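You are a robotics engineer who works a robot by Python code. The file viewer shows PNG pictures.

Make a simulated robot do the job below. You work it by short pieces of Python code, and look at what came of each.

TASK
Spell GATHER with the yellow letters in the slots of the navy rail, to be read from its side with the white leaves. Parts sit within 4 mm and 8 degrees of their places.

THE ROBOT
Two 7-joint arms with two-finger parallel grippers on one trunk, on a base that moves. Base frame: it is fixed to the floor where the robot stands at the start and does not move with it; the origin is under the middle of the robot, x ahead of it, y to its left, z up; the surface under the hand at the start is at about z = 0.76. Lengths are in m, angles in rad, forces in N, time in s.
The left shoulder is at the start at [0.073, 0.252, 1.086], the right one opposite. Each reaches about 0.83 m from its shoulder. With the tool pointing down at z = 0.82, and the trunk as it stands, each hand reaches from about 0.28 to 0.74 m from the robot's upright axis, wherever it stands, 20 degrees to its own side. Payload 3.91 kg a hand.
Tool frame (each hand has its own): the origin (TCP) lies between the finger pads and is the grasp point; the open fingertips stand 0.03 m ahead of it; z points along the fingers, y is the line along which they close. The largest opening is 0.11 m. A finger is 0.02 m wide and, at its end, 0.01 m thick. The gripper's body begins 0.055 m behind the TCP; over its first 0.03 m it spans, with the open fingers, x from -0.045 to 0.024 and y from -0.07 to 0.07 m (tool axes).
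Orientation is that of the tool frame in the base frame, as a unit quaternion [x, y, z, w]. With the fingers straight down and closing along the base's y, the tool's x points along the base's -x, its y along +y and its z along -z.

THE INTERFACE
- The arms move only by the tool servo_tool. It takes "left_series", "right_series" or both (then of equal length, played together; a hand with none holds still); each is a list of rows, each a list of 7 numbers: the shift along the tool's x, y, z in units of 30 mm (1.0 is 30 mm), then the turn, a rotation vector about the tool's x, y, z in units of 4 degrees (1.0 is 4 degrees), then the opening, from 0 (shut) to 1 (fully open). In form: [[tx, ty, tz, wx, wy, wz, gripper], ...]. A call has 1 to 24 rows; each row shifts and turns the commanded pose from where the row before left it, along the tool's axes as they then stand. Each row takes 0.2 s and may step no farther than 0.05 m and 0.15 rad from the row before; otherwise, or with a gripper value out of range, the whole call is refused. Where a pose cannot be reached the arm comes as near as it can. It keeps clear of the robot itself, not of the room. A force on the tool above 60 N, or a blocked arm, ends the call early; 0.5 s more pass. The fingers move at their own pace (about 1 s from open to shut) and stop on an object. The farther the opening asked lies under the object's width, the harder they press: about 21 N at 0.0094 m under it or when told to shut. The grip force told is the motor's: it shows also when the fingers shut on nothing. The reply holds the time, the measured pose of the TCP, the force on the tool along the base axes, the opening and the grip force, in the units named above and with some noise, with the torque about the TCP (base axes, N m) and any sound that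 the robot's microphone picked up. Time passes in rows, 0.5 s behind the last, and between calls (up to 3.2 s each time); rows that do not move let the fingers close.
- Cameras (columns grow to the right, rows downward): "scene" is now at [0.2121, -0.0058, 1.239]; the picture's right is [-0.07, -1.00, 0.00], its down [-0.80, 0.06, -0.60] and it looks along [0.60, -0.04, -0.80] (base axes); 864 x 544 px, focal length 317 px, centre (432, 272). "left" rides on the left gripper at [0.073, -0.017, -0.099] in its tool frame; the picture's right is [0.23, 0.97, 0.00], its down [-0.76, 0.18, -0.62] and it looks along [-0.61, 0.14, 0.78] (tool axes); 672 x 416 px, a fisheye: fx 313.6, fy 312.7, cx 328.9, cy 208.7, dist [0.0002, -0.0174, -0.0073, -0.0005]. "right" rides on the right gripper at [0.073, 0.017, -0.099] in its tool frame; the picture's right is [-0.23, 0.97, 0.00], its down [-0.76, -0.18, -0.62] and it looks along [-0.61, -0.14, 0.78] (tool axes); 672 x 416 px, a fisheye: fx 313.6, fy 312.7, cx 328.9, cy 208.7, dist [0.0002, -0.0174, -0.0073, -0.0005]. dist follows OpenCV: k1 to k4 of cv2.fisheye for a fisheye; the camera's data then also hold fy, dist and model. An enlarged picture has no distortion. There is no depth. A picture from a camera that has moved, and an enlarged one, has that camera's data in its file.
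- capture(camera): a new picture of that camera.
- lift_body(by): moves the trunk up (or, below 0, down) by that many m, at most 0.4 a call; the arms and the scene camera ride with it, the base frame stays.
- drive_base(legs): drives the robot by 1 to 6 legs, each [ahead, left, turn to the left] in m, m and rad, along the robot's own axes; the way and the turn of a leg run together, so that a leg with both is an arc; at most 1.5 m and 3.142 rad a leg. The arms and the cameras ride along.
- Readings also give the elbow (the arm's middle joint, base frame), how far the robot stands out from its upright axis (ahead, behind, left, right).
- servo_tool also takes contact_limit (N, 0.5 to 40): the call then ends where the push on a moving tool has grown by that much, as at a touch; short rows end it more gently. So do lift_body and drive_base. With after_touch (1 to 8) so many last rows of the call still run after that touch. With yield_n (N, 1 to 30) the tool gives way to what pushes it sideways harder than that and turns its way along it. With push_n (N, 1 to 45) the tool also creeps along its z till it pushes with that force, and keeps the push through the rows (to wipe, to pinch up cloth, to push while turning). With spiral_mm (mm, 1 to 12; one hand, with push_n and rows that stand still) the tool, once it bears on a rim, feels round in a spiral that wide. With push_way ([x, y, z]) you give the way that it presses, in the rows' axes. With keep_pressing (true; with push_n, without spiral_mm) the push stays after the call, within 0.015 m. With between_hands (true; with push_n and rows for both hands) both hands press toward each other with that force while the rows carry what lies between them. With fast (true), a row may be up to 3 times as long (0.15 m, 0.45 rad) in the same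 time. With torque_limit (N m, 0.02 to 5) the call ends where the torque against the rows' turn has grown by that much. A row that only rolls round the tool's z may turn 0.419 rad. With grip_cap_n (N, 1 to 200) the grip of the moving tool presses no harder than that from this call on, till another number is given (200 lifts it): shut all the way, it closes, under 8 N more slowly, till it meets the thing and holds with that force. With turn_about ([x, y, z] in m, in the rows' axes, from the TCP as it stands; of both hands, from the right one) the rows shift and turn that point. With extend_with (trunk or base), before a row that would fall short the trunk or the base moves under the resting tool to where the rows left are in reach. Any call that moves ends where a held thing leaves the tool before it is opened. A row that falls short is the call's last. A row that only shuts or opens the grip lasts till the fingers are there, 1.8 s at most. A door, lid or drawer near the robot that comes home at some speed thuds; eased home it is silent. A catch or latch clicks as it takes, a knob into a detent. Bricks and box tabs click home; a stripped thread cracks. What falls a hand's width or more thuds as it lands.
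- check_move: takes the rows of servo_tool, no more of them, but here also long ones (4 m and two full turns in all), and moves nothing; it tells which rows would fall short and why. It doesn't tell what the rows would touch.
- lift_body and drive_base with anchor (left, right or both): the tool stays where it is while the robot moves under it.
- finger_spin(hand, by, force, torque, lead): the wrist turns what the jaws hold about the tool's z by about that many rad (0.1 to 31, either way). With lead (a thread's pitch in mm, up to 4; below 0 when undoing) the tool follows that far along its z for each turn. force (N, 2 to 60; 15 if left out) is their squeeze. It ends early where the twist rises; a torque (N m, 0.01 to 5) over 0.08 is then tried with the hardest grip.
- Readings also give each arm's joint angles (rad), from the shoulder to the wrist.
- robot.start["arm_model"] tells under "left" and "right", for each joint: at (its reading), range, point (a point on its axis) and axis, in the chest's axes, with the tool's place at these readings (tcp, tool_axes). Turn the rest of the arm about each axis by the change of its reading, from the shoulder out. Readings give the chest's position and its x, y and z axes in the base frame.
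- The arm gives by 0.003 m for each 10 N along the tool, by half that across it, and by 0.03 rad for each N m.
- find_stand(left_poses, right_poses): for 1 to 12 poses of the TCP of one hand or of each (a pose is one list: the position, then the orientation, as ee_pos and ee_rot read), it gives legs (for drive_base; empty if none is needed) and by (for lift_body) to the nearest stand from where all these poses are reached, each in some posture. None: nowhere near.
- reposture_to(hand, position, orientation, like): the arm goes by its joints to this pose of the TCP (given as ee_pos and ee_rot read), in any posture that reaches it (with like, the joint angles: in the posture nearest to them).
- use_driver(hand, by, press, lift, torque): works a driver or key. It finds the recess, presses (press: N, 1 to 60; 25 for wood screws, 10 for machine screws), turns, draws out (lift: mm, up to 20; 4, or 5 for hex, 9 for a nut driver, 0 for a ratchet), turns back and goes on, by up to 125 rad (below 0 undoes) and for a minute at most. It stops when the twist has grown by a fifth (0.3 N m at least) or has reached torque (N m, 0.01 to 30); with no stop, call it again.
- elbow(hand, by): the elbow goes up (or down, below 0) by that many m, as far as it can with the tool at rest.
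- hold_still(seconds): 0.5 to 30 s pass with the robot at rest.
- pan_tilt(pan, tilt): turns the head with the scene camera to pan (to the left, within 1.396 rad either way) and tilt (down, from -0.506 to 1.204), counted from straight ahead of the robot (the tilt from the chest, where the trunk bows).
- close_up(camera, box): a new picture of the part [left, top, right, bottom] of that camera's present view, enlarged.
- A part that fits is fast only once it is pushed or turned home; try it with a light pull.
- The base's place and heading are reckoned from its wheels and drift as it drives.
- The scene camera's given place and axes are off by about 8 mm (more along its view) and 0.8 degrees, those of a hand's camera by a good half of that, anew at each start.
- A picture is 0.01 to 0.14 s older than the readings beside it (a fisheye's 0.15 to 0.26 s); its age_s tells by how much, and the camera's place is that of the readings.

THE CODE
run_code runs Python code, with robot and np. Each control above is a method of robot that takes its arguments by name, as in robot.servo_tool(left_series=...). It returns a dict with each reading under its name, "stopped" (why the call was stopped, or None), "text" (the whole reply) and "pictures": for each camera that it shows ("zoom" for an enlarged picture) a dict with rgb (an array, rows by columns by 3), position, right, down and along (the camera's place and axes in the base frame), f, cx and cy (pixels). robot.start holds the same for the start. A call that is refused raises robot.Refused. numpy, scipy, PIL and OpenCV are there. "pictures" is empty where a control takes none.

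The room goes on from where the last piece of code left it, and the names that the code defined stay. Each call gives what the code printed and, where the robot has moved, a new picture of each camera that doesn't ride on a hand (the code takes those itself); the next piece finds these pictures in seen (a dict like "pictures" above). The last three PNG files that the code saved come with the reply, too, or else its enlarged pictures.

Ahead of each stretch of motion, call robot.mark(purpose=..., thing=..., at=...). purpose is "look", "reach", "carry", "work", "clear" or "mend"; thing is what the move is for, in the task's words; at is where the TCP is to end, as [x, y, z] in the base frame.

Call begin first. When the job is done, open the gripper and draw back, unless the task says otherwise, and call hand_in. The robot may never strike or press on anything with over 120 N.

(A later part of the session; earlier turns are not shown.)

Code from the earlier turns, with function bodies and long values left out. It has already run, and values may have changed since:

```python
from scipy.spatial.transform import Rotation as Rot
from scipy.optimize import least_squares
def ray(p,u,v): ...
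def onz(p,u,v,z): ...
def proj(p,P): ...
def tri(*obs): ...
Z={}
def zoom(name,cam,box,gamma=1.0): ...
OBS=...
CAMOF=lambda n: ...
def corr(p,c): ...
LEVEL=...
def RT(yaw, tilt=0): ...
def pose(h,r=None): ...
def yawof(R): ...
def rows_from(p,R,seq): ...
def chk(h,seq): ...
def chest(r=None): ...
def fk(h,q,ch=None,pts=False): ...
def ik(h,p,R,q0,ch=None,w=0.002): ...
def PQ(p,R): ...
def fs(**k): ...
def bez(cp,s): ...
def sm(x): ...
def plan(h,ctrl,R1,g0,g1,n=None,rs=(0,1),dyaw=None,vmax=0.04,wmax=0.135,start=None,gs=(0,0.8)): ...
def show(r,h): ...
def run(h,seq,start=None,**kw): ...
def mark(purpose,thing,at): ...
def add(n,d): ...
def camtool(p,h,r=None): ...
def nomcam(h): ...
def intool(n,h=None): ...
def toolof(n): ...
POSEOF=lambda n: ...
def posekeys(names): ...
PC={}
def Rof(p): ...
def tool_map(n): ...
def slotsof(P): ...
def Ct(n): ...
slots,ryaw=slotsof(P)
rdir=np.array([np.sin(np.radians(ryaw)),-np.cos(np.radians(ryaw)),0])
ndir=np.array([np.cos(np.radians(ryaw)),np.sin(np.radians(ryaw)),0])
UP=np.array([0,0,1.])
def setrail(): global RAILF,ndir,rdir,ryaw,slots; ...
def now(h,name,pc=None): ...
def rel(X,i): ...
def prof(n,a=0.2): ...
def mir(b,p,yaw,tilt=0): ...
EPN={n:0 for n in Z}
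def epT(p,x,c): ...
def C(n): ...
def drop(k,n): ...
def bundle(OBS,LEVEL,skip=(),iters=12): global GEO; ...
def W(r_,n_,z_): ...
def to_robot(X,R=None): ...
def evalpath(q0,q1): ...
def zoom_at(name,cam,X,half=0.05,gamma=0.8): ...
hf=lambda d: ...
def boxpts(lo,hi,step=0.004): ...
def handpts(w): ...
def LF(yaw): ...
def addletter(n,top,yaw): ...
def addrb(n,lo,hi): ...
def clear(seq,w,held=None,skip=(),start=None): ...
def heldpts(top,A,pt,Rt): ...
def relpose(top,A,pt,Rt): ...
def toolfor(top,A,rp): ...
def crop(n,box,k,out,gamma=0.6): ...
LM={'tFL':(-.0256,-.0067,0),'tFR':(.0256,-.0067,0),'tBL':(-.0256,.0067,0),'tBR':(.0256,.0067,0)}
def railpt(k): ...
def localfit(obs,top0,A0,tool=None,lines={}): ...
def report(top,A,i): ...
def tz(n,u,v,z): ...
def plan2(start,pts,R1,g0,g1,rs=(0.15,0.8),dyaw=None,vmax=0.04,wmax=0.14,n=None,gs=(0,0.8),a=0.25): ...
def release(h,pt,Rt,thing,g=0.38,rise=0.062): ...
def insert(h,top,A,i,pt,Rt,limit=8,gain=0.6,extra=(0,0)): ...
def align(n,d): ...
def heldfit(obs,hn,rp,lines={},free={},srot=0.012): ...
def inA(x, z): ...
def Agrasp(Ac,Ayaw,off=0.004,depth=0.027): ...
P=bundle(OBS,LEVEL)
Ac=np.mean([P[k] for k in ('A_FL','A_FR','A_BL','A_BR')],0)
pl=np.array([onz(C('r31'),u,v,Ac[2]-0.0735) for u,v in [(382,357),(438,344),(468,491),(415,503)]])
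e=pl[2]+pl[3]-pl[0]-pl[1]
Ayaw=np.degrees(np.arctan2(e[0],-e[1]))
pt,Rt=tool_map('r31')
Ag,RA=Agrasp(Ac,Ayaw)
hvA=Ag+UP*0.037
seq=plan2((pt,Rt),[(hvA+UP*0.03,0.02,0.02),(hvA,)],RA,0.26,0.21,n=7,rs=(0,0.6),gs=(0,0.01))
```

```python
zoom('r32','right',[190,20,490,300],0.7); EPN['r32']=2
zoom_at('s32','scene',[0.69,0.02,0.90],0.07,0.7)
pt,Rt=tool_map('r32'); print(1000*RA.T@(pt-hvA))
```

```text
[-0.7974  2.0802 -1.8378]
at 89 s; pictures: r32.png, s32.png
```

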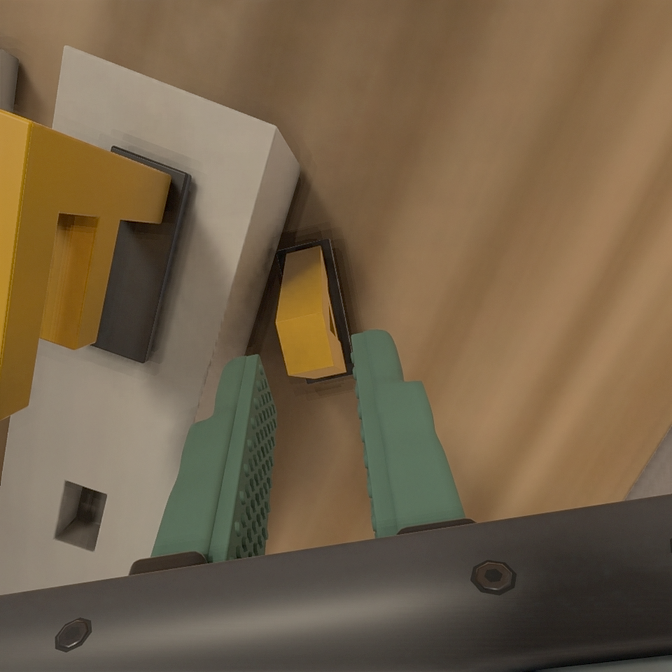

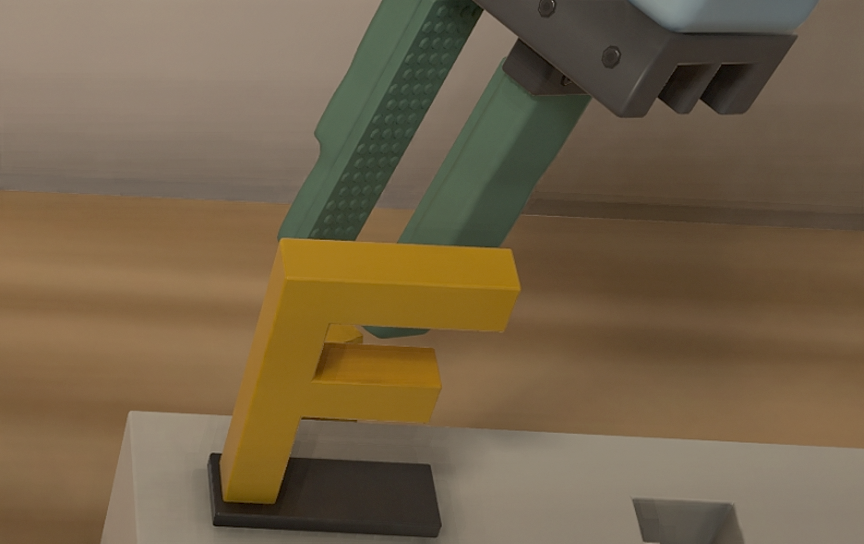

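```python
def align(n,d,st_=0.003,sr=0.008):
    f=lambda x:np.r_[np.concatenate([(proj(corr(C(n),x),railpt(k))[0]-uv)/1.5 for k,uv in d.items()]),x/([st_]*3+[sr]*3)]
    s=least_squares(f,np.zeros(6),x_scale=.001); PC[n]=PC.get(n,0)+s.x; print(n,s.x,np.round(s.fun[:-6]*1.5,1))
LA=LF(Ayaw)
for k,(a_,b_) in {'A_pFL':(-1,-1),'A_pBL':(-1,1),'A_pFR':(1,-1),'A_pBR':(1,1)}.items(): P[k]=Ac+LA@[a_*.0276,b_*.0106,-.0733]
align('r32',{'tallFL':(64,45),'tallBL':(275,125),'F_tBL':(30,122),'A_FL':(276,321),'A_BL':(324,311),'A_BR':(333,365),'A_FR':(288,374),'A_pFL':(277,252),'A_pBL':(329,240),'lowBL':(2,48)})
pt,Rt=tool_map('r32'); print('hand error in tool axes',1000*RA.T@(pt-hvA),np.degrees(Rot.from_matrix(RA.T@Rt).as_rotvec()))
print([np.round(1000*Rt.T@(P[k]-pt),1) for k in ('A_FL','A_BL','A_BR','A_FR')])
print(clear([(Ag+UP*z_,Rt) for z_ in (0,0.01,0.02,0.03)],0.0239))
```

```text
r32 [ 0.0039  0.0046 -0.0019  0.0109 -0.0249 -0.007 ] [  7.4   6.2   1.9   3.1  -1.4  -1.4   0.6  -0.7  -3.   -0.9  -1.5  -1.6  -0.4  -1.3   4.6   0.2   3.5   0.  -10.8  -3.5]
hand error in tool axes [-2.21    2.3706 -5.4156] [1.0105 0.9147 0.666 ]
[array([ 9.8, -8.2, 48.7]), array([10. ,  5.2, 48.7]), array([-5. ,  5.2, 43.7]), array([-5.3, -8.5, 43.9])]
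{'tall': (4, 0), 'F': (14, 0)}
at 89 s; pictures: none, as the robot has not moved
```

```python
PC['r32']=np.zeros(6)
align('r32',{'tallFL':(64,45),'tallBL':(275,125),'F_tBL':(30,122),'A_FL':(276,321),'A_BL':(324,311),'A_BR':(333,365),'A_FR':(288,374),'A_pFL':(277,252),'A_pBL':(329,240)})
pt,Rt=tool_map('r32'); print('hand error in tool axes',1000*RA.T@(pt-hvA),np.degrees(Rot.from_matrix(RA.T@Rt).as_rotvec()))
print([np.round(1000*Rt.T@(P[k]-pt),1) for k in ('A_FL','A_BL','A_BR','A_FR')])
print(clear([(Ag+UP*z_,Rt) for z_ in (0,0.01,0.02,0.03)],0.0239),clear([(pt-UP*z_,Rt) for z_ in (0,0.01,0.02,0.03,0.039)],0.0239))
```

```text
r32 [-0.0005  0.0021 -0.0002  0.0013 -0.0018  0.0032] [-0.2  0.6  1.2  1.   0.  -0.7  1.   0.8 -1.9  0.3 -0.2  0.1  0.2  0.7  0.2 -1.3 -0.3 -1.7]
hand error in tool axes [-2.0072  1.0293 -3.2304] [-0.229   0.0579  0.3032]
[array([10.3, -7.9, 46.2]), array([10.5,  5.5, 46.4]), array([-4.6,  5.6, 41.7]), array([-4.8, -8.1, 41.6])]
{'tall': (4, 0), 'F': (13, 0)} {'tall': (7, 2), 'F': (16, 3)}
at 89 s; pictures: none, as the robot has not moved
```

```python
tgt=np.array([pt[0],pt[1],Ag[2]+0.001])+0.55*np.array([Ag[0]-pt[0],Ag[1]-pt[1],0])
print(1000*RA.T@(tgt-Ag),tgt[2]-pt[2])
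seq=[(np.r_[tgt[:2],pt[2]+(tgt[2]-pt[2])*f],Rt,0.21) for f in (0.1,0.25,0.4,0.55,0.7,0.85,0.95,1.0)]
r=run('right',seq,start=(pt,Rt),contact_limit=5)
```

```text
[-0.9401  0.4632 -1.3331] -0.03850235650583711
t 90.7 stopped None | pos [0.7302 0.0164 0.8535] yaw -66.77 z-axis [-0.1129  0.2709 -0.956 ] | F [1.1, -0.1, 0.0] T [0.0, 0.03, -0.01] w 0.0239 grip 0.0 | q [1.902, 0.443, -1.286, 0.955, 1.604, -1.592, 1.655] elbow [0.4654, -0.1523, 1.0285] chest [0.1404, 0.2172, 1.0931]
at 91 s; pictures: scene
```

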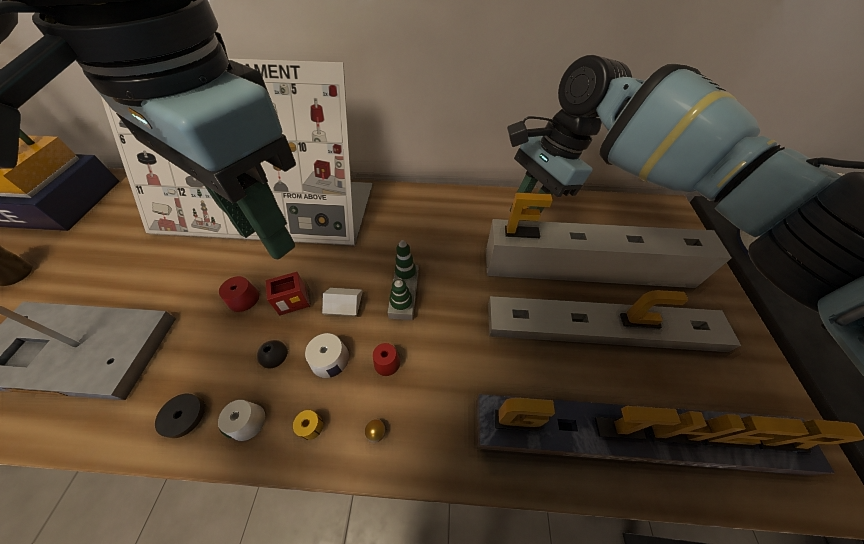

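```python
zoom('r33','right',[190,20,490,300],0.7); EPN['r33']=2
zoom_at('s33','scene',[0.69,0.02,0.90],0.07,0.7)
```

```text
at 91 s; pictures: r33.png, s33.png
```

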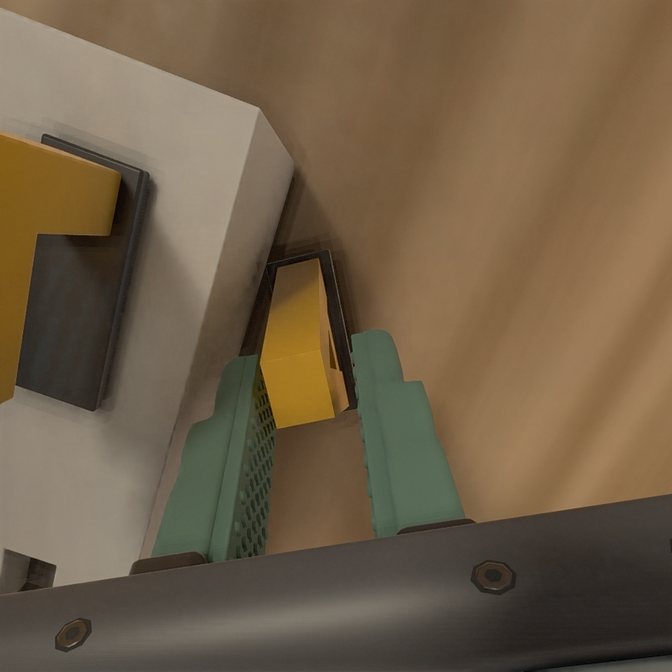

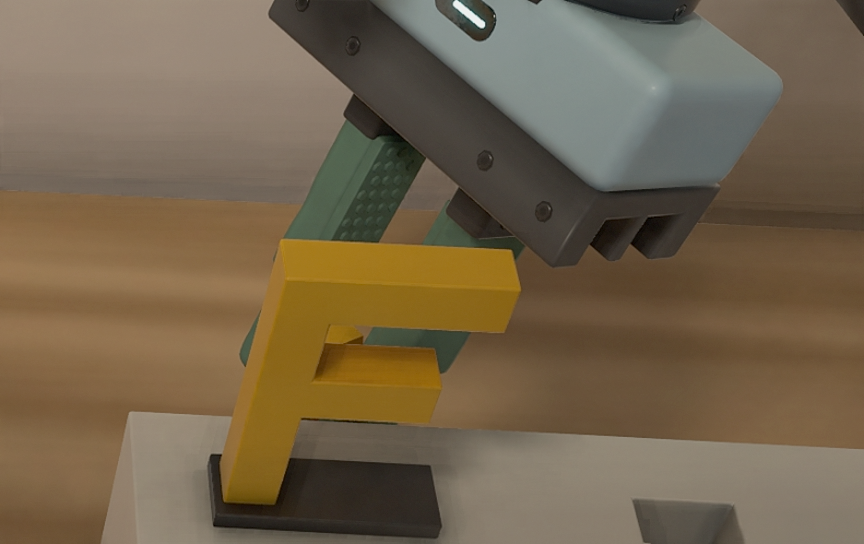

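```python
PC['r33']=np.zeros(6)
align('r33',{'tallBL':(259,107),'A_FL':(260,362),'A_BL':(320,349),'A_BR':(334,417),'A_FR':(277,429),'A_pFL':(266,265),'A_pBL':(329,251),'F_pBR':(96,409)},sr=0.004)
pt,Rt=tool_map('r33'); rp=relpose(Ac,LA,pt,Rt); print(rp, rel(pt,0))
dy=rp[0][1]; pg=pt+Rt[:,1]*dy*0.7
# letter aligns with the pads
ang=np.arctan2(rp[1][0,2],-rp[1][2,2]); Rl=Rot.from_rotvec([0,-ang,0]).as_matrix()@np.diag([-1.,1,-1]); print(np.degrees(ang),Rl)
rp=(rp[0]*[1,0,1],Rl)
held=heldpts(pg+Rt@rp[0],Rt@rp[1],pg,Rt)
seqA=[(pg,Rt,0.19),(pg,Rt,0)]+plan2((pg,Rt),[(pg+UP*0.012+ndir*0.004,0.006,0.006),(pg+UP*0.10+ndir*0.006+rdir*0.003,0.03,0.03),(pg+UP*0.175+rdir*0.01,)],Rt,0,0,vmax=0.03,a=0.35)
st=seqA[-1][:2]
Aflip=LF(ryaw+180)
hv,Rh=toolfor(slots[1]+UP*(0.093+0.008),Aflip,rp); print(hv,yawof(Rh),Rh[:,2])
seq=plan2(st,[(st[0]+UP*0.012-ndir*0.07,0.04,0.05),(hv*[1,1,0]+UP*1.02,0.12,0.055),(hv,)],Rh,0,0,n=24,a=0.2,rs=(0,0.83),dyaw=148)
rw=np.array(rows_from(*st,seq)); print(len(seqA),np.linalg.norm(rw[:,3:6],axis=1).max()*np.radians(4),np.linalg.norm(rw[:,:3],axis=1).max()*0.03)
print(clear(seqA,0.014,held),clear(seq,0.014,held,start=st),[np.round(1000*RAILF@(s_[0]-hv),1).tolist() for s_ in seq[-8:]])
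print(robot.check_move(right_series=rows_from(pt,Rt,[seqA[-1]]+seq[1:]))['text'])
```

```text
r33 [-0.0001  0.0014 -0.0001  0.0024  0.0007 -0.0005] [ 1.   0.3  1.1 -0.1 -0.5  0.2 -1.  -0.2 -1.2 -1.   1.  -1.  -0.3 -1.3 -0.1  2.7]
(array([ 0.0111, -0.0009,  0.0044]), array([[-0.9552,  0.0002,  0.2958],
       [ 0.001 ,  1.    ,  0.0025],
       [-0.2958,  0.0027, -0.9552]])) [ 36.1441 343.0181  61.6969]
17.20683485812693 [[-0.9552  0.      0.2958]
 [ 0.      1.      0.    ]
 [-0.2958  0.     -0.9552]]
[0.3884 0.0502 0.8932] 81.57204724581356 [-0.0434 -0.2926 -0.9552]
11 0.1581959549238442 0.022475133317161076
{'tall': (3, 0), 'F': (13, 0)} {'rail': (8, 23), 'F': (18, 3), 'G': (10, 19), 'T': (10, 19)} [[-0.3, 15.2, 105.1], [-0.1, 2.6, 86.9], [0.0, 0.0, 64.7], [0.0, 0.0, 43.3], [0.0, 0.0, 25.9], [0.0, 0.0, 12.5], [0.0, 0.0, 3.7], [0.0, 0.0, 0.0]]
every row is in reach
at 91 s; pictures: scene
```

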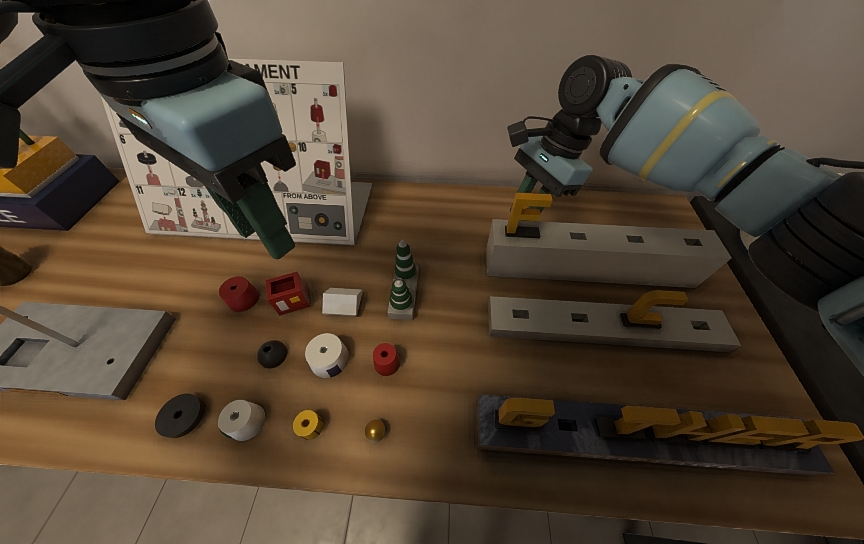

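```python
seq=plan2(st,[(st[0]+UP*0.012-ndir*0.07,0.04,0.05),(hv*[1,1,0]+UP*1.015,0.12,0.045),(hv,)],Rh,0,0,n=24,a=0.16,rs=(0,0.86),dyaw=148)
rw=np.array(rows_from(*st,seq)); m=np.linalg.norm(rw[:,3:6],axis=1).max()*np.radians(4); print(m,clear(seq,0.014,held,start=st))
mark('carry','letter A',to_robot(hv-UP*0.023))
r=run('right',seqA,start=(pt,Rt))
zoom('r34','right',[190,20,490,300],0.7); EPN['r34']=2
```

```text
0.14634857671888263 {'rail': (8, 23), 'F': (19, 3), 'G': (10, 20), 'T': (10, 20)}
t 93.5 stopped None | pos [0.7294 0.0056 1.028 ] yaw -66.77 z-axis [-0.1129  0.2709 -0.956 ] | F [-0.3, -0.2, -0.9] T [0.01, 0.0, 0.01] w 0.0138 grip 21.1 | q [2.178, 0.407, -1.211, 0.855, 1.672, -1.878, 1.691] elbow [0.47, -0.1399, 1.1144] chest [0.1407, 0.216, 1.0958]
at 94 s; pictures: scene, r34.png
```

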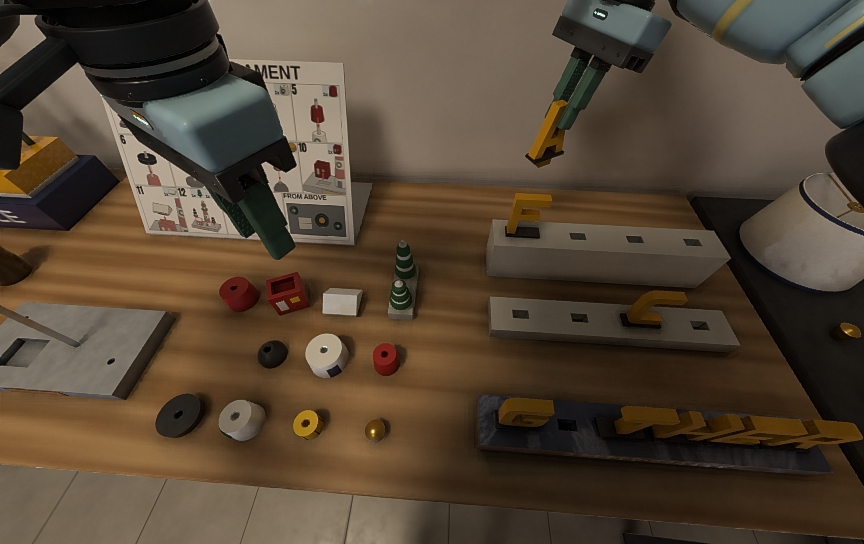

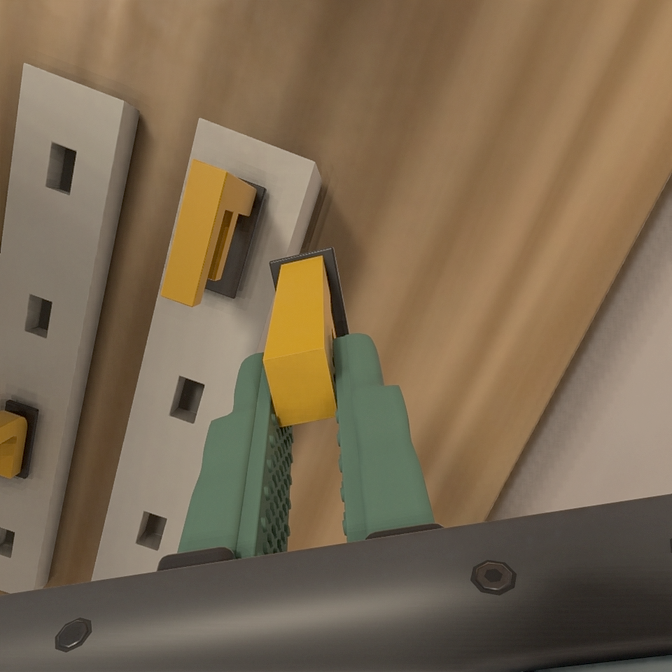

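```python
t=robot.check_move(right_series=rows_from(*st,seq))['text']; print(t)
if 'every row' in t: r=run('right',seq,start=st)
```

```text
every row is in reach
t 98.6 stopped None | pos [0.3877 0.0469 0.8914] yaw 81.63 z-axis [-0.0441 -0.2967 -0.9539] | F [1.2, 0.3, -0.9] T [0.02, -0.02, -0.03] w 0.0138 grip 20.6 | q [2.248, 0.593, -1.738, 2.443, 1.696, -1.703, 0.414] elbow [0.4483, -0.1987, 1.1176] chest [0.1401, 0.2176, 1.0931]
at 99 s; pictures: scene
```

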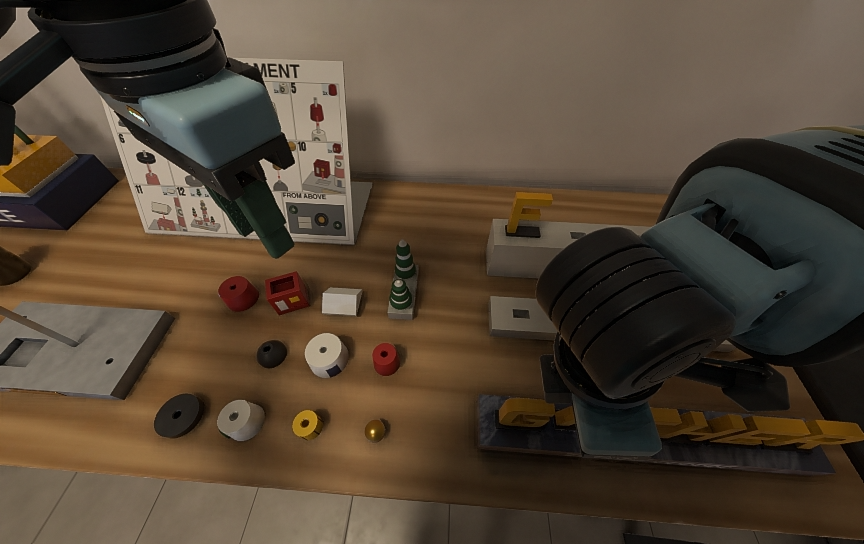

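```python
zoom('r35','right',[210,20,470,280],0.7); EPN['r35']=2
zoom_at('s35','scene',slots[1]+UP*0.025,0.06,0.6)
zoom_at('l35','left',slots[1]+UP*0.03,0.06,0.7)
pt,Rt=tool_map('r35'); 
rpA=(rp[0],rp[1]@np.diag([-1.,-1,1])); report(pt+Rt@rpA[0],Rt@rpA[1],1)
```

```text
top [ 2.1301 -1.2774 98.411 ] plate [ 2.3945 -1.4239 21.4116] peg [ 2.4495 -1.4543  5.4118] rot(r,n,z) deg [-0.1087 -0.1969 -0.1598]
at 99 s; pictures: r35.png, s35.png, l35.png
```

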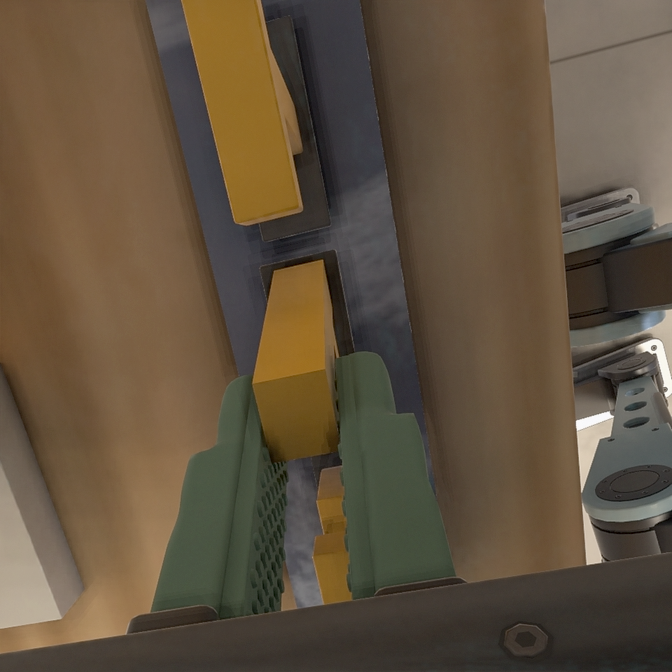

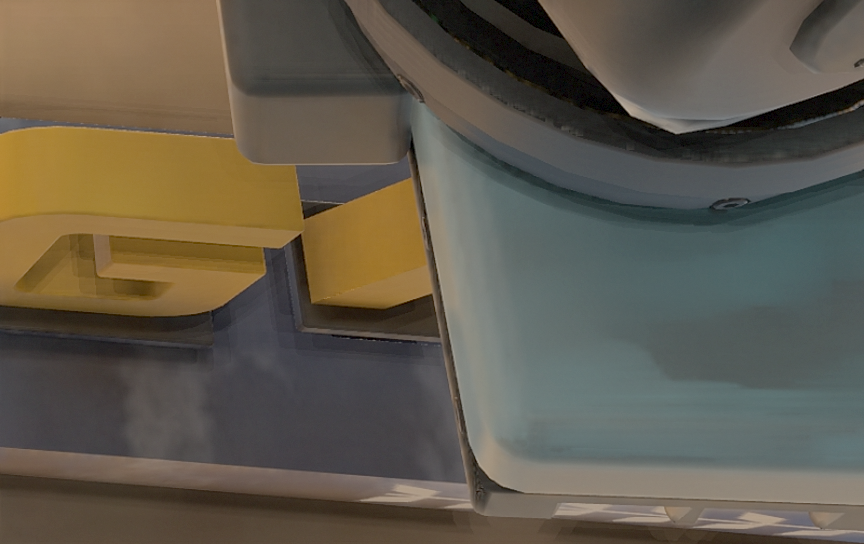

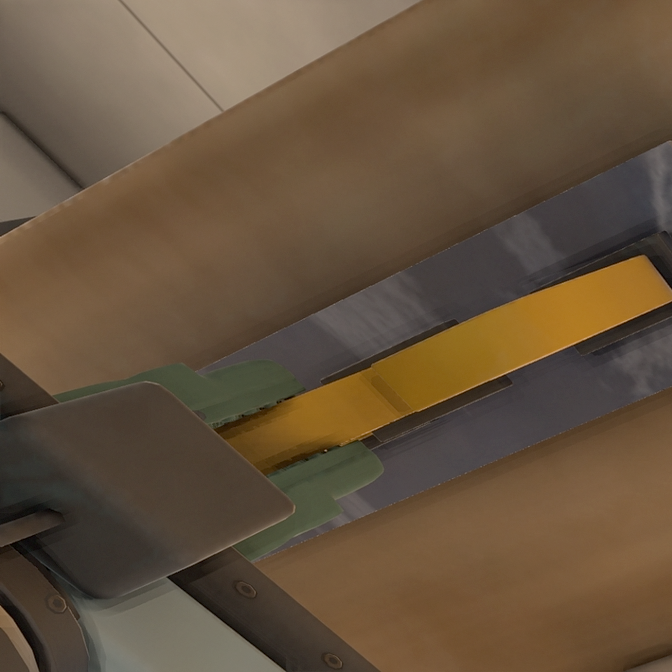

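```python
z1=slots[1][2]
for k,(uv,z_) in {'TpBL':((578,231),.0046),'TpFL':((595,328),.0046),'TtBL':((738,173),.077),'TtFL':((760,245),.077),'GtBR':((358,144),.077),'GtFR':((369,214),.077)}.items():
    P[k]=onz(C('s31b'),*uv,z1+z_); print(k,np.round(rel(P[k],1),1))
for c_,(a_,b_) in {'FL':(-1,-1),'FR':(1,-1),'BL':(-1,1),'BR':(1,1)}.items(): LM['a'+c_]=(a_*.0079,b_*.0067,0)
obs={'r35':{'pBR':(260,267),'pFR':(335,250),'aBR':(252,383),'aFR':(327,369),'aBL':(272,461),'TpBL':(262,241),'TpFL':(331,225),'TtBL':(234,224)},
 's35':{'bFL':(297,333),'s1FL':(332,337),'GtFR':(303,232)},
 'l35':{'pFR':(321,380),'pBR':(384,442)}}
LN={'r35':[(29.8,145,0),(29.8,236,376),(-29.8,360,0),(-29.8,431,480)],'s35':[(-29.8,0,447),(-29.8,465,484)],'l35':[(-29.8,200,369),(-29.8,672,140),(29.8,672,389),(29.8,262,556)]}
for use in (('r35',),('r35','s35')):
    for n in obs: PC[n]=np.zeros(6)
    top,A=heldfit({n:obs[n] for n in use},'r35',rpA,lines=LN,srot=0.008); report(top,A,1)
print('left cam',[np.round(rel(onz(C('l35'),u,v,z1),1),1).tolist() for _,u,v in LN['l35']],[np.round(rel(onz(C('l35'),u,v,z1+z_),1),1).tolist() for u,v,z_ in [(321,380,.025),(384,442,.025),(453,320,.0215),(514,384,.0215),(590,353,.0046)]])
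crop('s35',(270,290,450,370),6,'c2.png');crop('r35',(220,190,380,330),6,'c1.png')
```

```text
TpBL [35.9 10.6  4.6]
TpFL [ 34.8 -11.1   4.6]
TtBL [38.3  7.  77. ]
TtFL [38.6 -7.1 77. ]
GtBR [-40.8   7.2  77. ]
GtFR [-40.7  -6.7  77. ]
   pBR [ 0. -0.];   pFR [ 0.1 -0.3];   aBR [ 1.8 -0.1];   aFR [-3.2 -0.4];   aBL [0.8 0.9];   TpBL [ 0.4 -1.1];   TpFL [0.9 2.8];   TtBL [-0.6 -1.2];  line -0.2;  line 0.2;  line -0.02;  line -0.04;
   r35 cam shift [-0.0015  0.0005 -0.001  -0.0103  0.0063 -0.0057]
in hand change [ 0.0007  0.0002 -0.0007 -0.0039  0.    ] cost 8.1 {}
top [  1.4234  -0.5057 100.7461] plate [ 0.5998 -0.7771 23.751 ] peg [ 0.4287 -0.8335  7.752 ] rot(r,n,z) deg [-0.2003  0.6134  0.3185]
   pBR [-0.4 -0.3];   pFR [ 0.1 -0.7];   aBR [ 1.2 -0.2];   aFR [-3.1 -0.7];   aBL [0.4 1.6];   TpBL [ 0.6 -1. ];   TpFL [0.8 2.9];   TtBL [-0.1 -0.8];  line -0.14;  line 0.35;  line -0.14;  line -0.05;
   r35 cam shift [-0.0016  0.0007 -0.0017 -0.0105  0.0062 -0.0049]
   bFL [-0.6  0.8];   s1FL [-1.5 -0.5];   GtFR [1.8 0.7];  line -0.16;  line -0.16;
   s35 cam shift [ 0.0002 -0.0004  0.0004  0.0005 -0.0003  0.0001]
in hand change [ 0.0013  0.0003 -0.0018 -0.0059  0.0008] cost 11.4 {}
top [  1.7267  -0.6121 102.7688] plate [ 0.7214 -0.838  25.7757] peg [ 0.5125 -0.8849  9.7771] rot(r,n,z) deg [-0.1662  0.7485  0.2853]
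left cam [[100.2, -29.8, 0.0], [-113.0, -29.7, 0.0], [-53.7, 30.9, -0.0], [154.0, 29.2, 0.0]] [[34.6, -11.4, 25.0], [34.6, 11.0, 25.0], [-20.9, -11.2, 21.5], [-21.9, 10.8, 21.5], [-40.0, 11.5, 4.6]]
at 99 s; pictures: c2.png, c1.png
```

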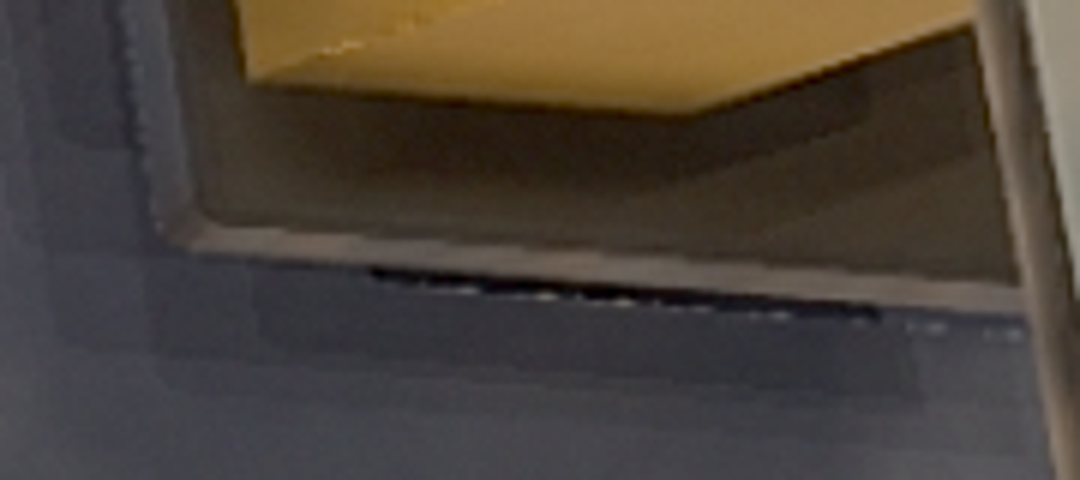

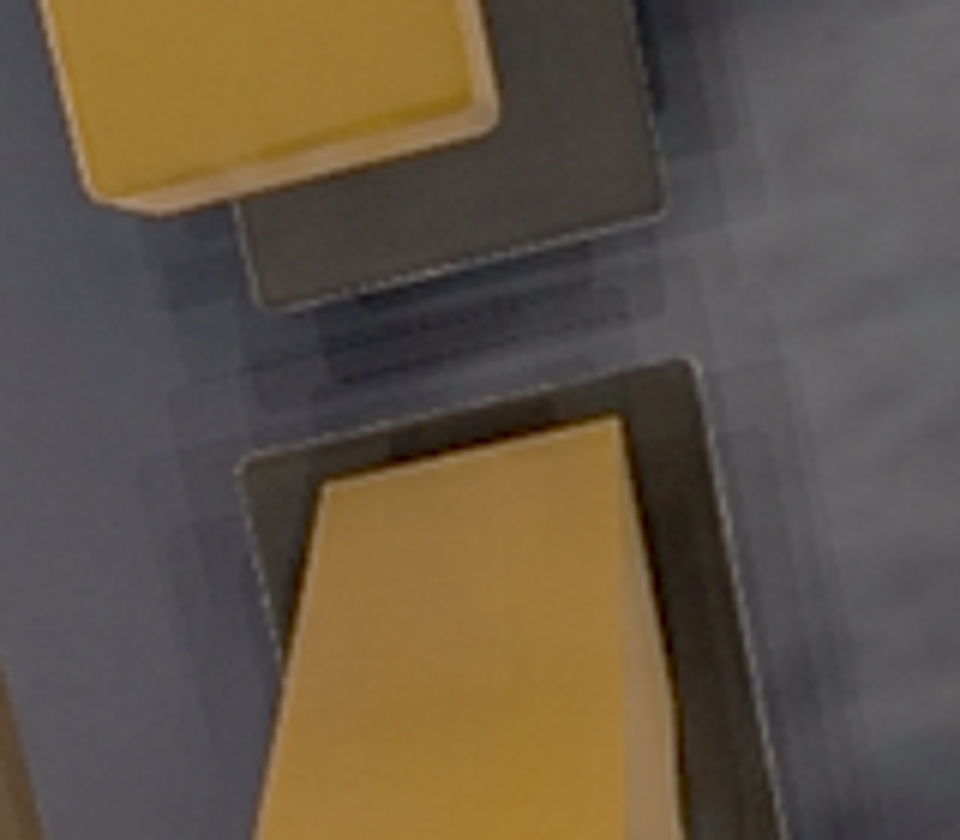

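```python
pt,Rt=tool_map('r35')
A=LF(ryaw); top=slots[1]+RAILF.T@np.array([0.00075,-0.0007,0.102])
r,rp=insert('right',top,A,1,pt,Rt,gain=0.7,limit=7)
zoom('r36','right',[210,20,470,280],0.7); EPN['r36']=2; PC['r36']=PC['r35']
zoom_at('s36','scene',slots[1]+UP*0.025,0.06,0.6); PC['s36']=PC['s35']
pt2,Rt2=tool_map('r36'); report(pt2+Rt2@rp[0],Rt2@rp[1],1)
```

```text
t 100.3 stopped stopped in row 6 (right hand): the force on the tool changed by as much as was asked; the commanded pose now lies on the row's line, as far along as the tool got | pos [0.3906 0.0493 0.8813] yaw 81.62 z-axis [-0.044  -0.2941 -0.9548] | F [-1.0, 0.2, -0.6] T [0.06, 0.08, -0.01] w 0.0138 grip 20.7 | q [2.227, 0.592, -1.754, 2.438, 1.665, -1.698, 0.412] elbow [0.4481, -0.196, 1.1117] chest [0.14, 0.2177, 1.0931]
top [-1.4694  1.1899 92.8321] plate [-1.6319  1.059  15.8323] peg [-1.6657  1.0318 -0.1676] rot(r,n,z) deg [-0.0975  0.1209 -0.0895]
at 100 s; pictures: scene, r36.png, s36.png
```

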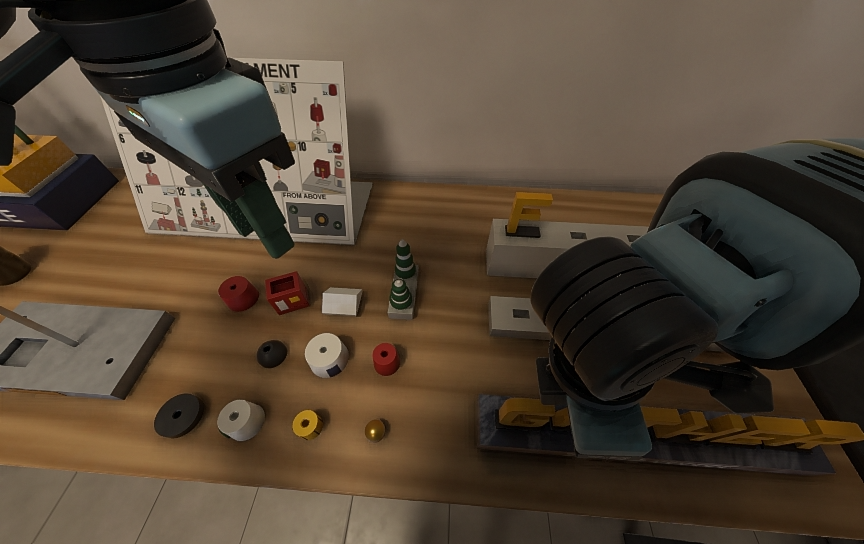

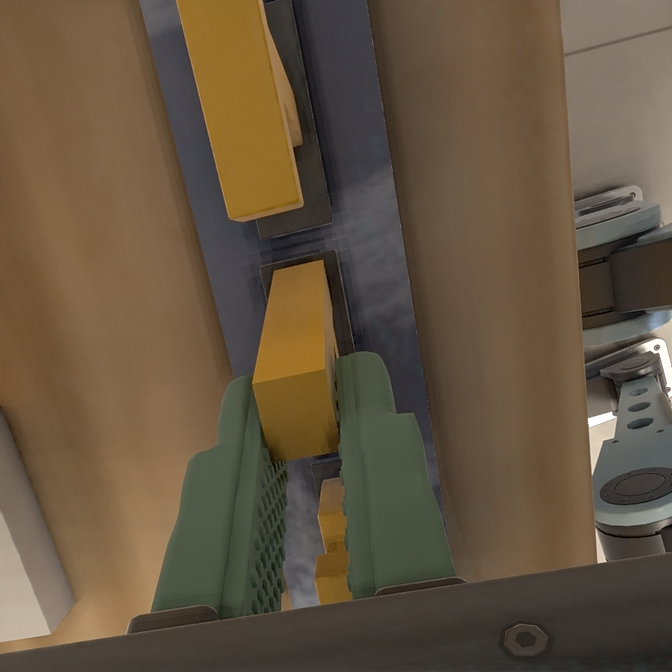

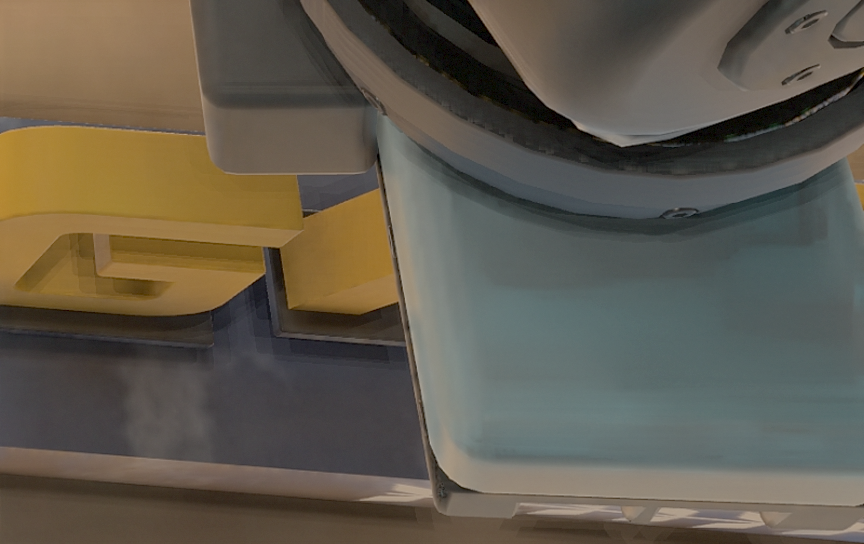

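```python
obs={'r36':{'pBR':(260,267),'pFR':(335,250),'aBR':(252,383),'aFR':(325,369),'aBL':(272,461),'TpBL':(260,238),'TpFL':(332,221),'TtBL':(229,219)},
 's36':{'bFL':(274,337),'GtFR':(303,232)}}
LN={'r36':[(29.8,138,0),(29.8,233,378),(-29.8,367,0),(-29.8,453,576)],'s36':[(-29.8,0,447),(-29.8,428,481)]}
rpB=relpose(top,A,pt,Rt)
top,A=heldfit(obs,'r36',rpB,lines=LN,srot=0.005); report(top,A,1)
crop('s36',(250,290,430,370),6,'c2.png');crop('r36',(220,190,380,330),6,'c1.png')
```

```text
pBR [-0.7 -1.2];   pFR [ 0.3 -1.3];   aBR [ 1.1 -0.5];   aFR [-0.6 -0.7];   aBL [0.1 1.9];   TpBL [ 0.6 -0.8];   TpFL [2.2 2.9];   TtBL [-0.2 -0.4];  line -0.07;  line 0.2;  line -0.24;  line -0.32;
   r36 cam shift [ 0.0004 -0.0033  0.0022 -0.0018 -0.001   0.0028]
   bFL [-1.3 -0.4];   GtFR [1.2 0.8];  line -0.07;  line -0.06;
   s36 cam shift [ 0.0002  0.0001  0.      0.0002 -0.0001  0.0001]
in hand change [ 0.0015  0.     -0.0011 -0.0123 -0.0008] cost 9.1 {}
top [ 1.6581  0.6738 91.1476] plate [ 0.394   0.5103 14.1582] peg [ 0.1313  0.4763 -1.8396] rot(r,n,z) deg [-0.1239  0.9404 -0.2685]
at 100 s; pictures: c2.png, c1.png
```

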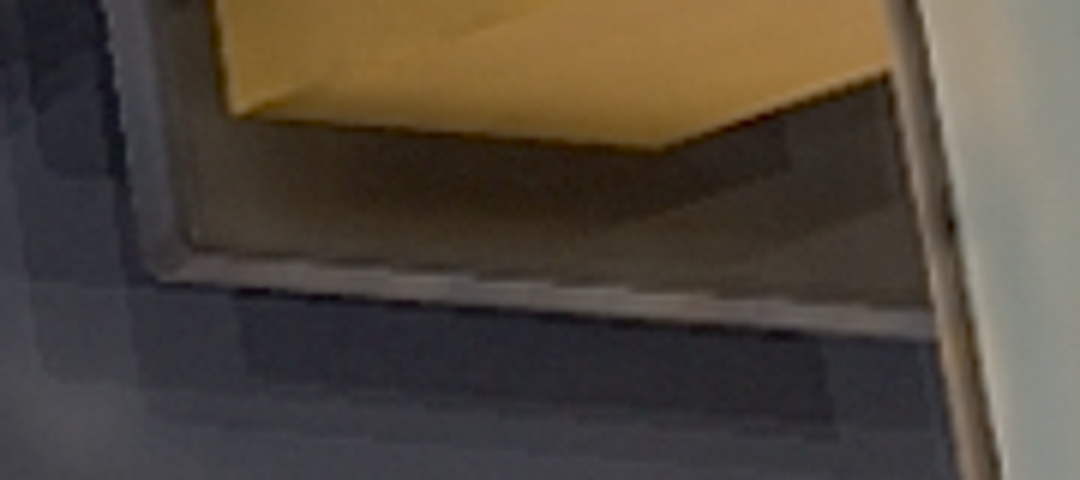

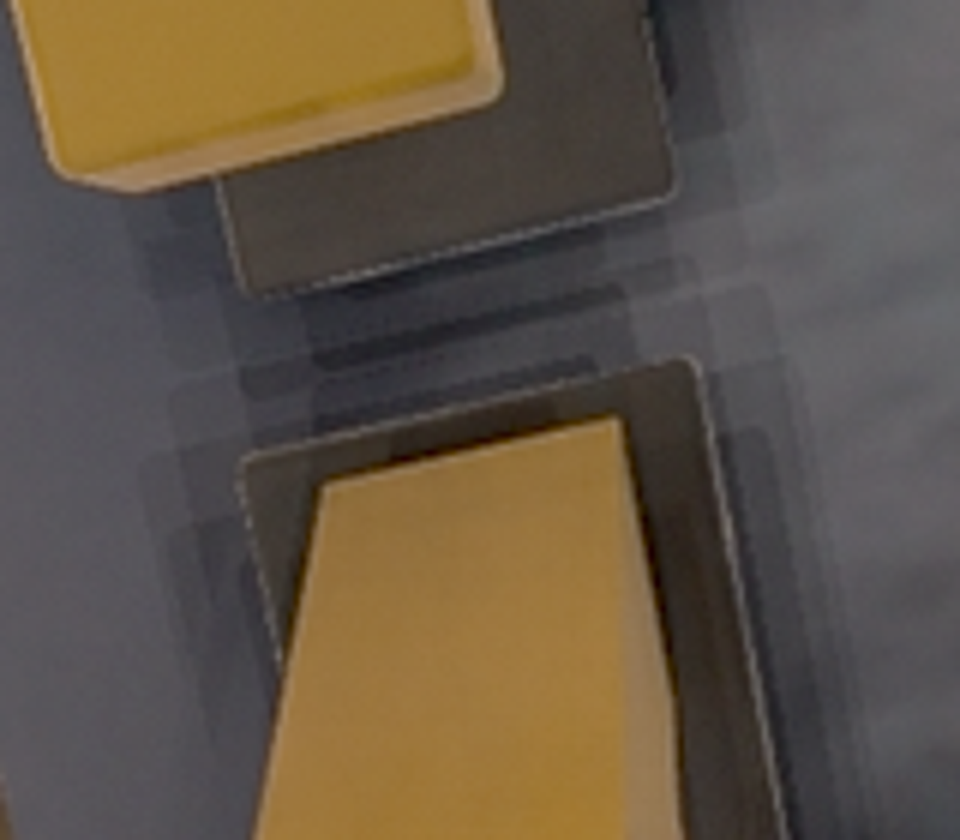

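```python
pt2,Rt2=tool_map('r36')
d0=RAILF.T@np.array([-0.00015,-0.00055,0])
seq=[(pt2+d0+UP*dz,Rt2,0) for dz in (0,-0.002,-0.005,-0.008,-0.011,-0.0135,-0.0155,-0.017,-0.018,-0.019)]
r=run('right',seq,start=(pt2,Rt2),contact_limit=7)
zoom('r37','right',[210,20,470,280],0.7); EPN['r37']=2; PC['r37']=PC['r36']
zoom_at('s37','scene',slots[1]+UP*0.025,0.06,0.6); PC['s37']=PC['s36']
pt3,Rt3=tool_map('r37'); print('moved',1000*RAILF@(pt3-pt2))
```

```text
t 102.5 stopped stopped in row 8 (right hand): the force on the tool changed by as much as was asked; the commanded pose now lies on the row's line, as far along as the tool got | pos [0.3879 0.0485 0.8686] yaw 81.72 z-axis [-0.042  -0.29   -0.9561] | F [0.3, 0.6, 0.5] T [0.01, -0.05, 0.0] w 0.0138 grip 21.3 | q [2.197, 0.59, -1.778, 2.438, 1.614, -1.686, 0.421] elbow [0.4532, -0.1997, 1.1008] chest [0.1401, 0.2177, 1.0931]
moved [  1.0161   0.3487 -11.487 ]
at 102 s; pictures: scene, r37.png, s37.png
```

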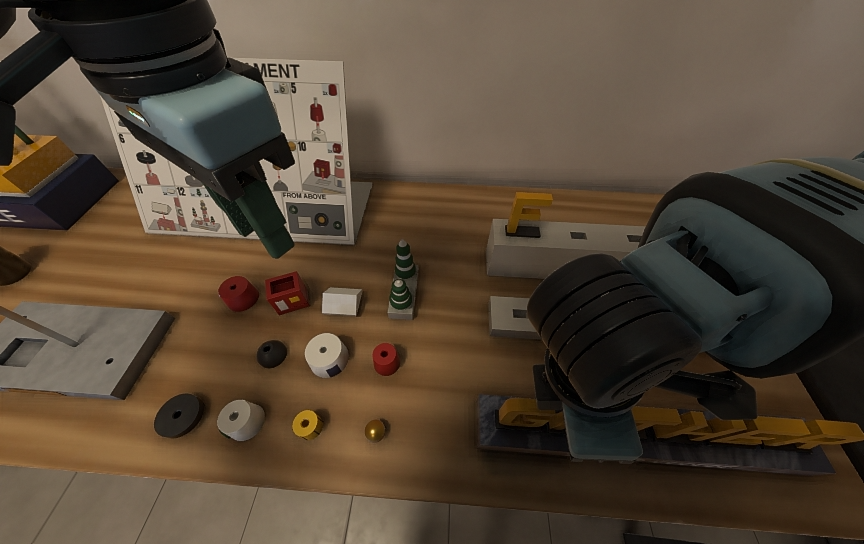

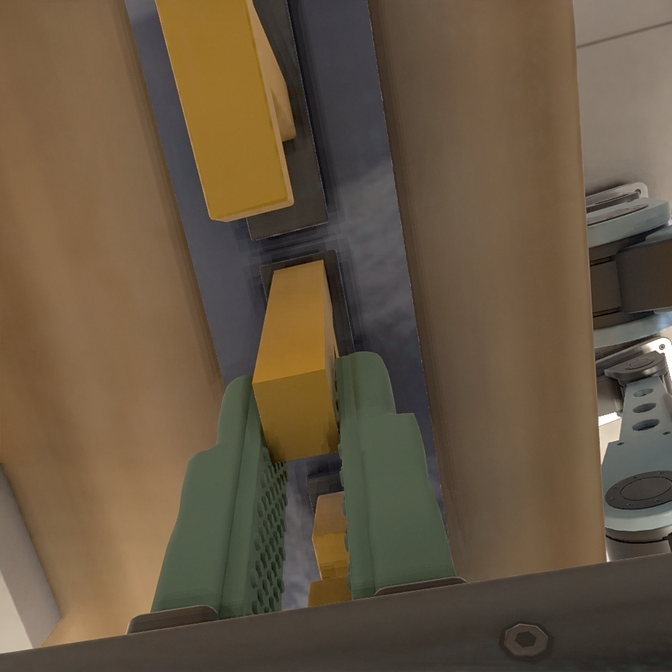

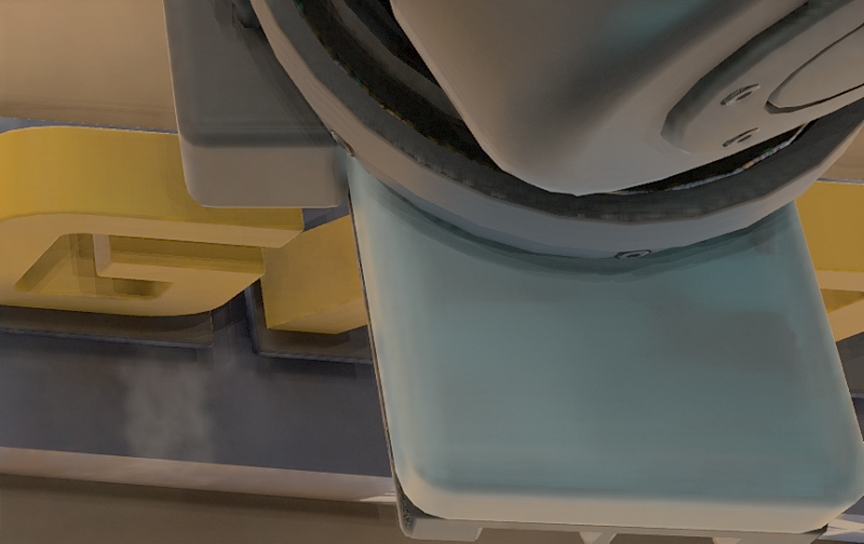

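```python
addletter('A',slots[1]+UP*0.077,ryaw)
fin=np.array([0.52,0.03,1.02])
up=[(pt3,Rt3,0.38)]+[(pt3+UP*z_,Rt3,0.38) for z_ in (0.006,0.02,0.04)]
seq=plan2(up[-1][:2],[(pt3+UP*0.10,0.05,0.06),(fin,)],RT(60),0.38,1.0,rs=(0.1,1),gs=(0.3,0.9),vmax=0.03,a=0.2)
print(len(seq),clear(up+seq,0.042))
t=robot.check_move(right_series=rows_from(pt3,Rt3,up+seq))['text']; print(t)
if 'every row' in t:
    mark('clear','letter A',to_robot(fin))
    r=run('right',up+seq,start=(pt3,Rt3))
```

```text
8 {'G': (20, 0), 'T': (33, 0), 'A': (13, 0)}
every row is in reach
t 105.6 stopped None | pos [0.5188 0.0337 1.0207] yaw 60.10 z-axis [-0.0006 -0.0188 -0.9998] | F [-0.4, -0.7, -0.4] T [0.0, -0.01, 0.02] w 0.1096 grip 0.1 | q [2.395, 0.768, -1.503, 2.025, 1.869, -1.733, 0.234] elbow [0.4099, -0.2433, 1.1562] chest [0.1399, 0.2175, 1.0933]
at 106 s; pictures: scene
```

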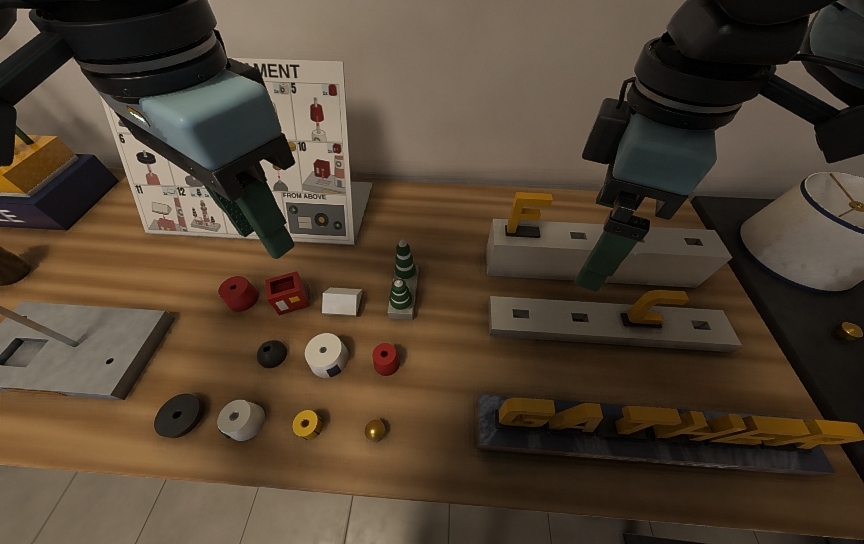

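```python
zoom('s40','scene',[465,310,864,544],0.65)
zoom('s41','scene',[470,365,680,490],0.6)
zoom('s42','scene',[640,375,864,505],0.55)
```

```text
at 106 s; pictures: s40.png, s41.png, s42.png
```

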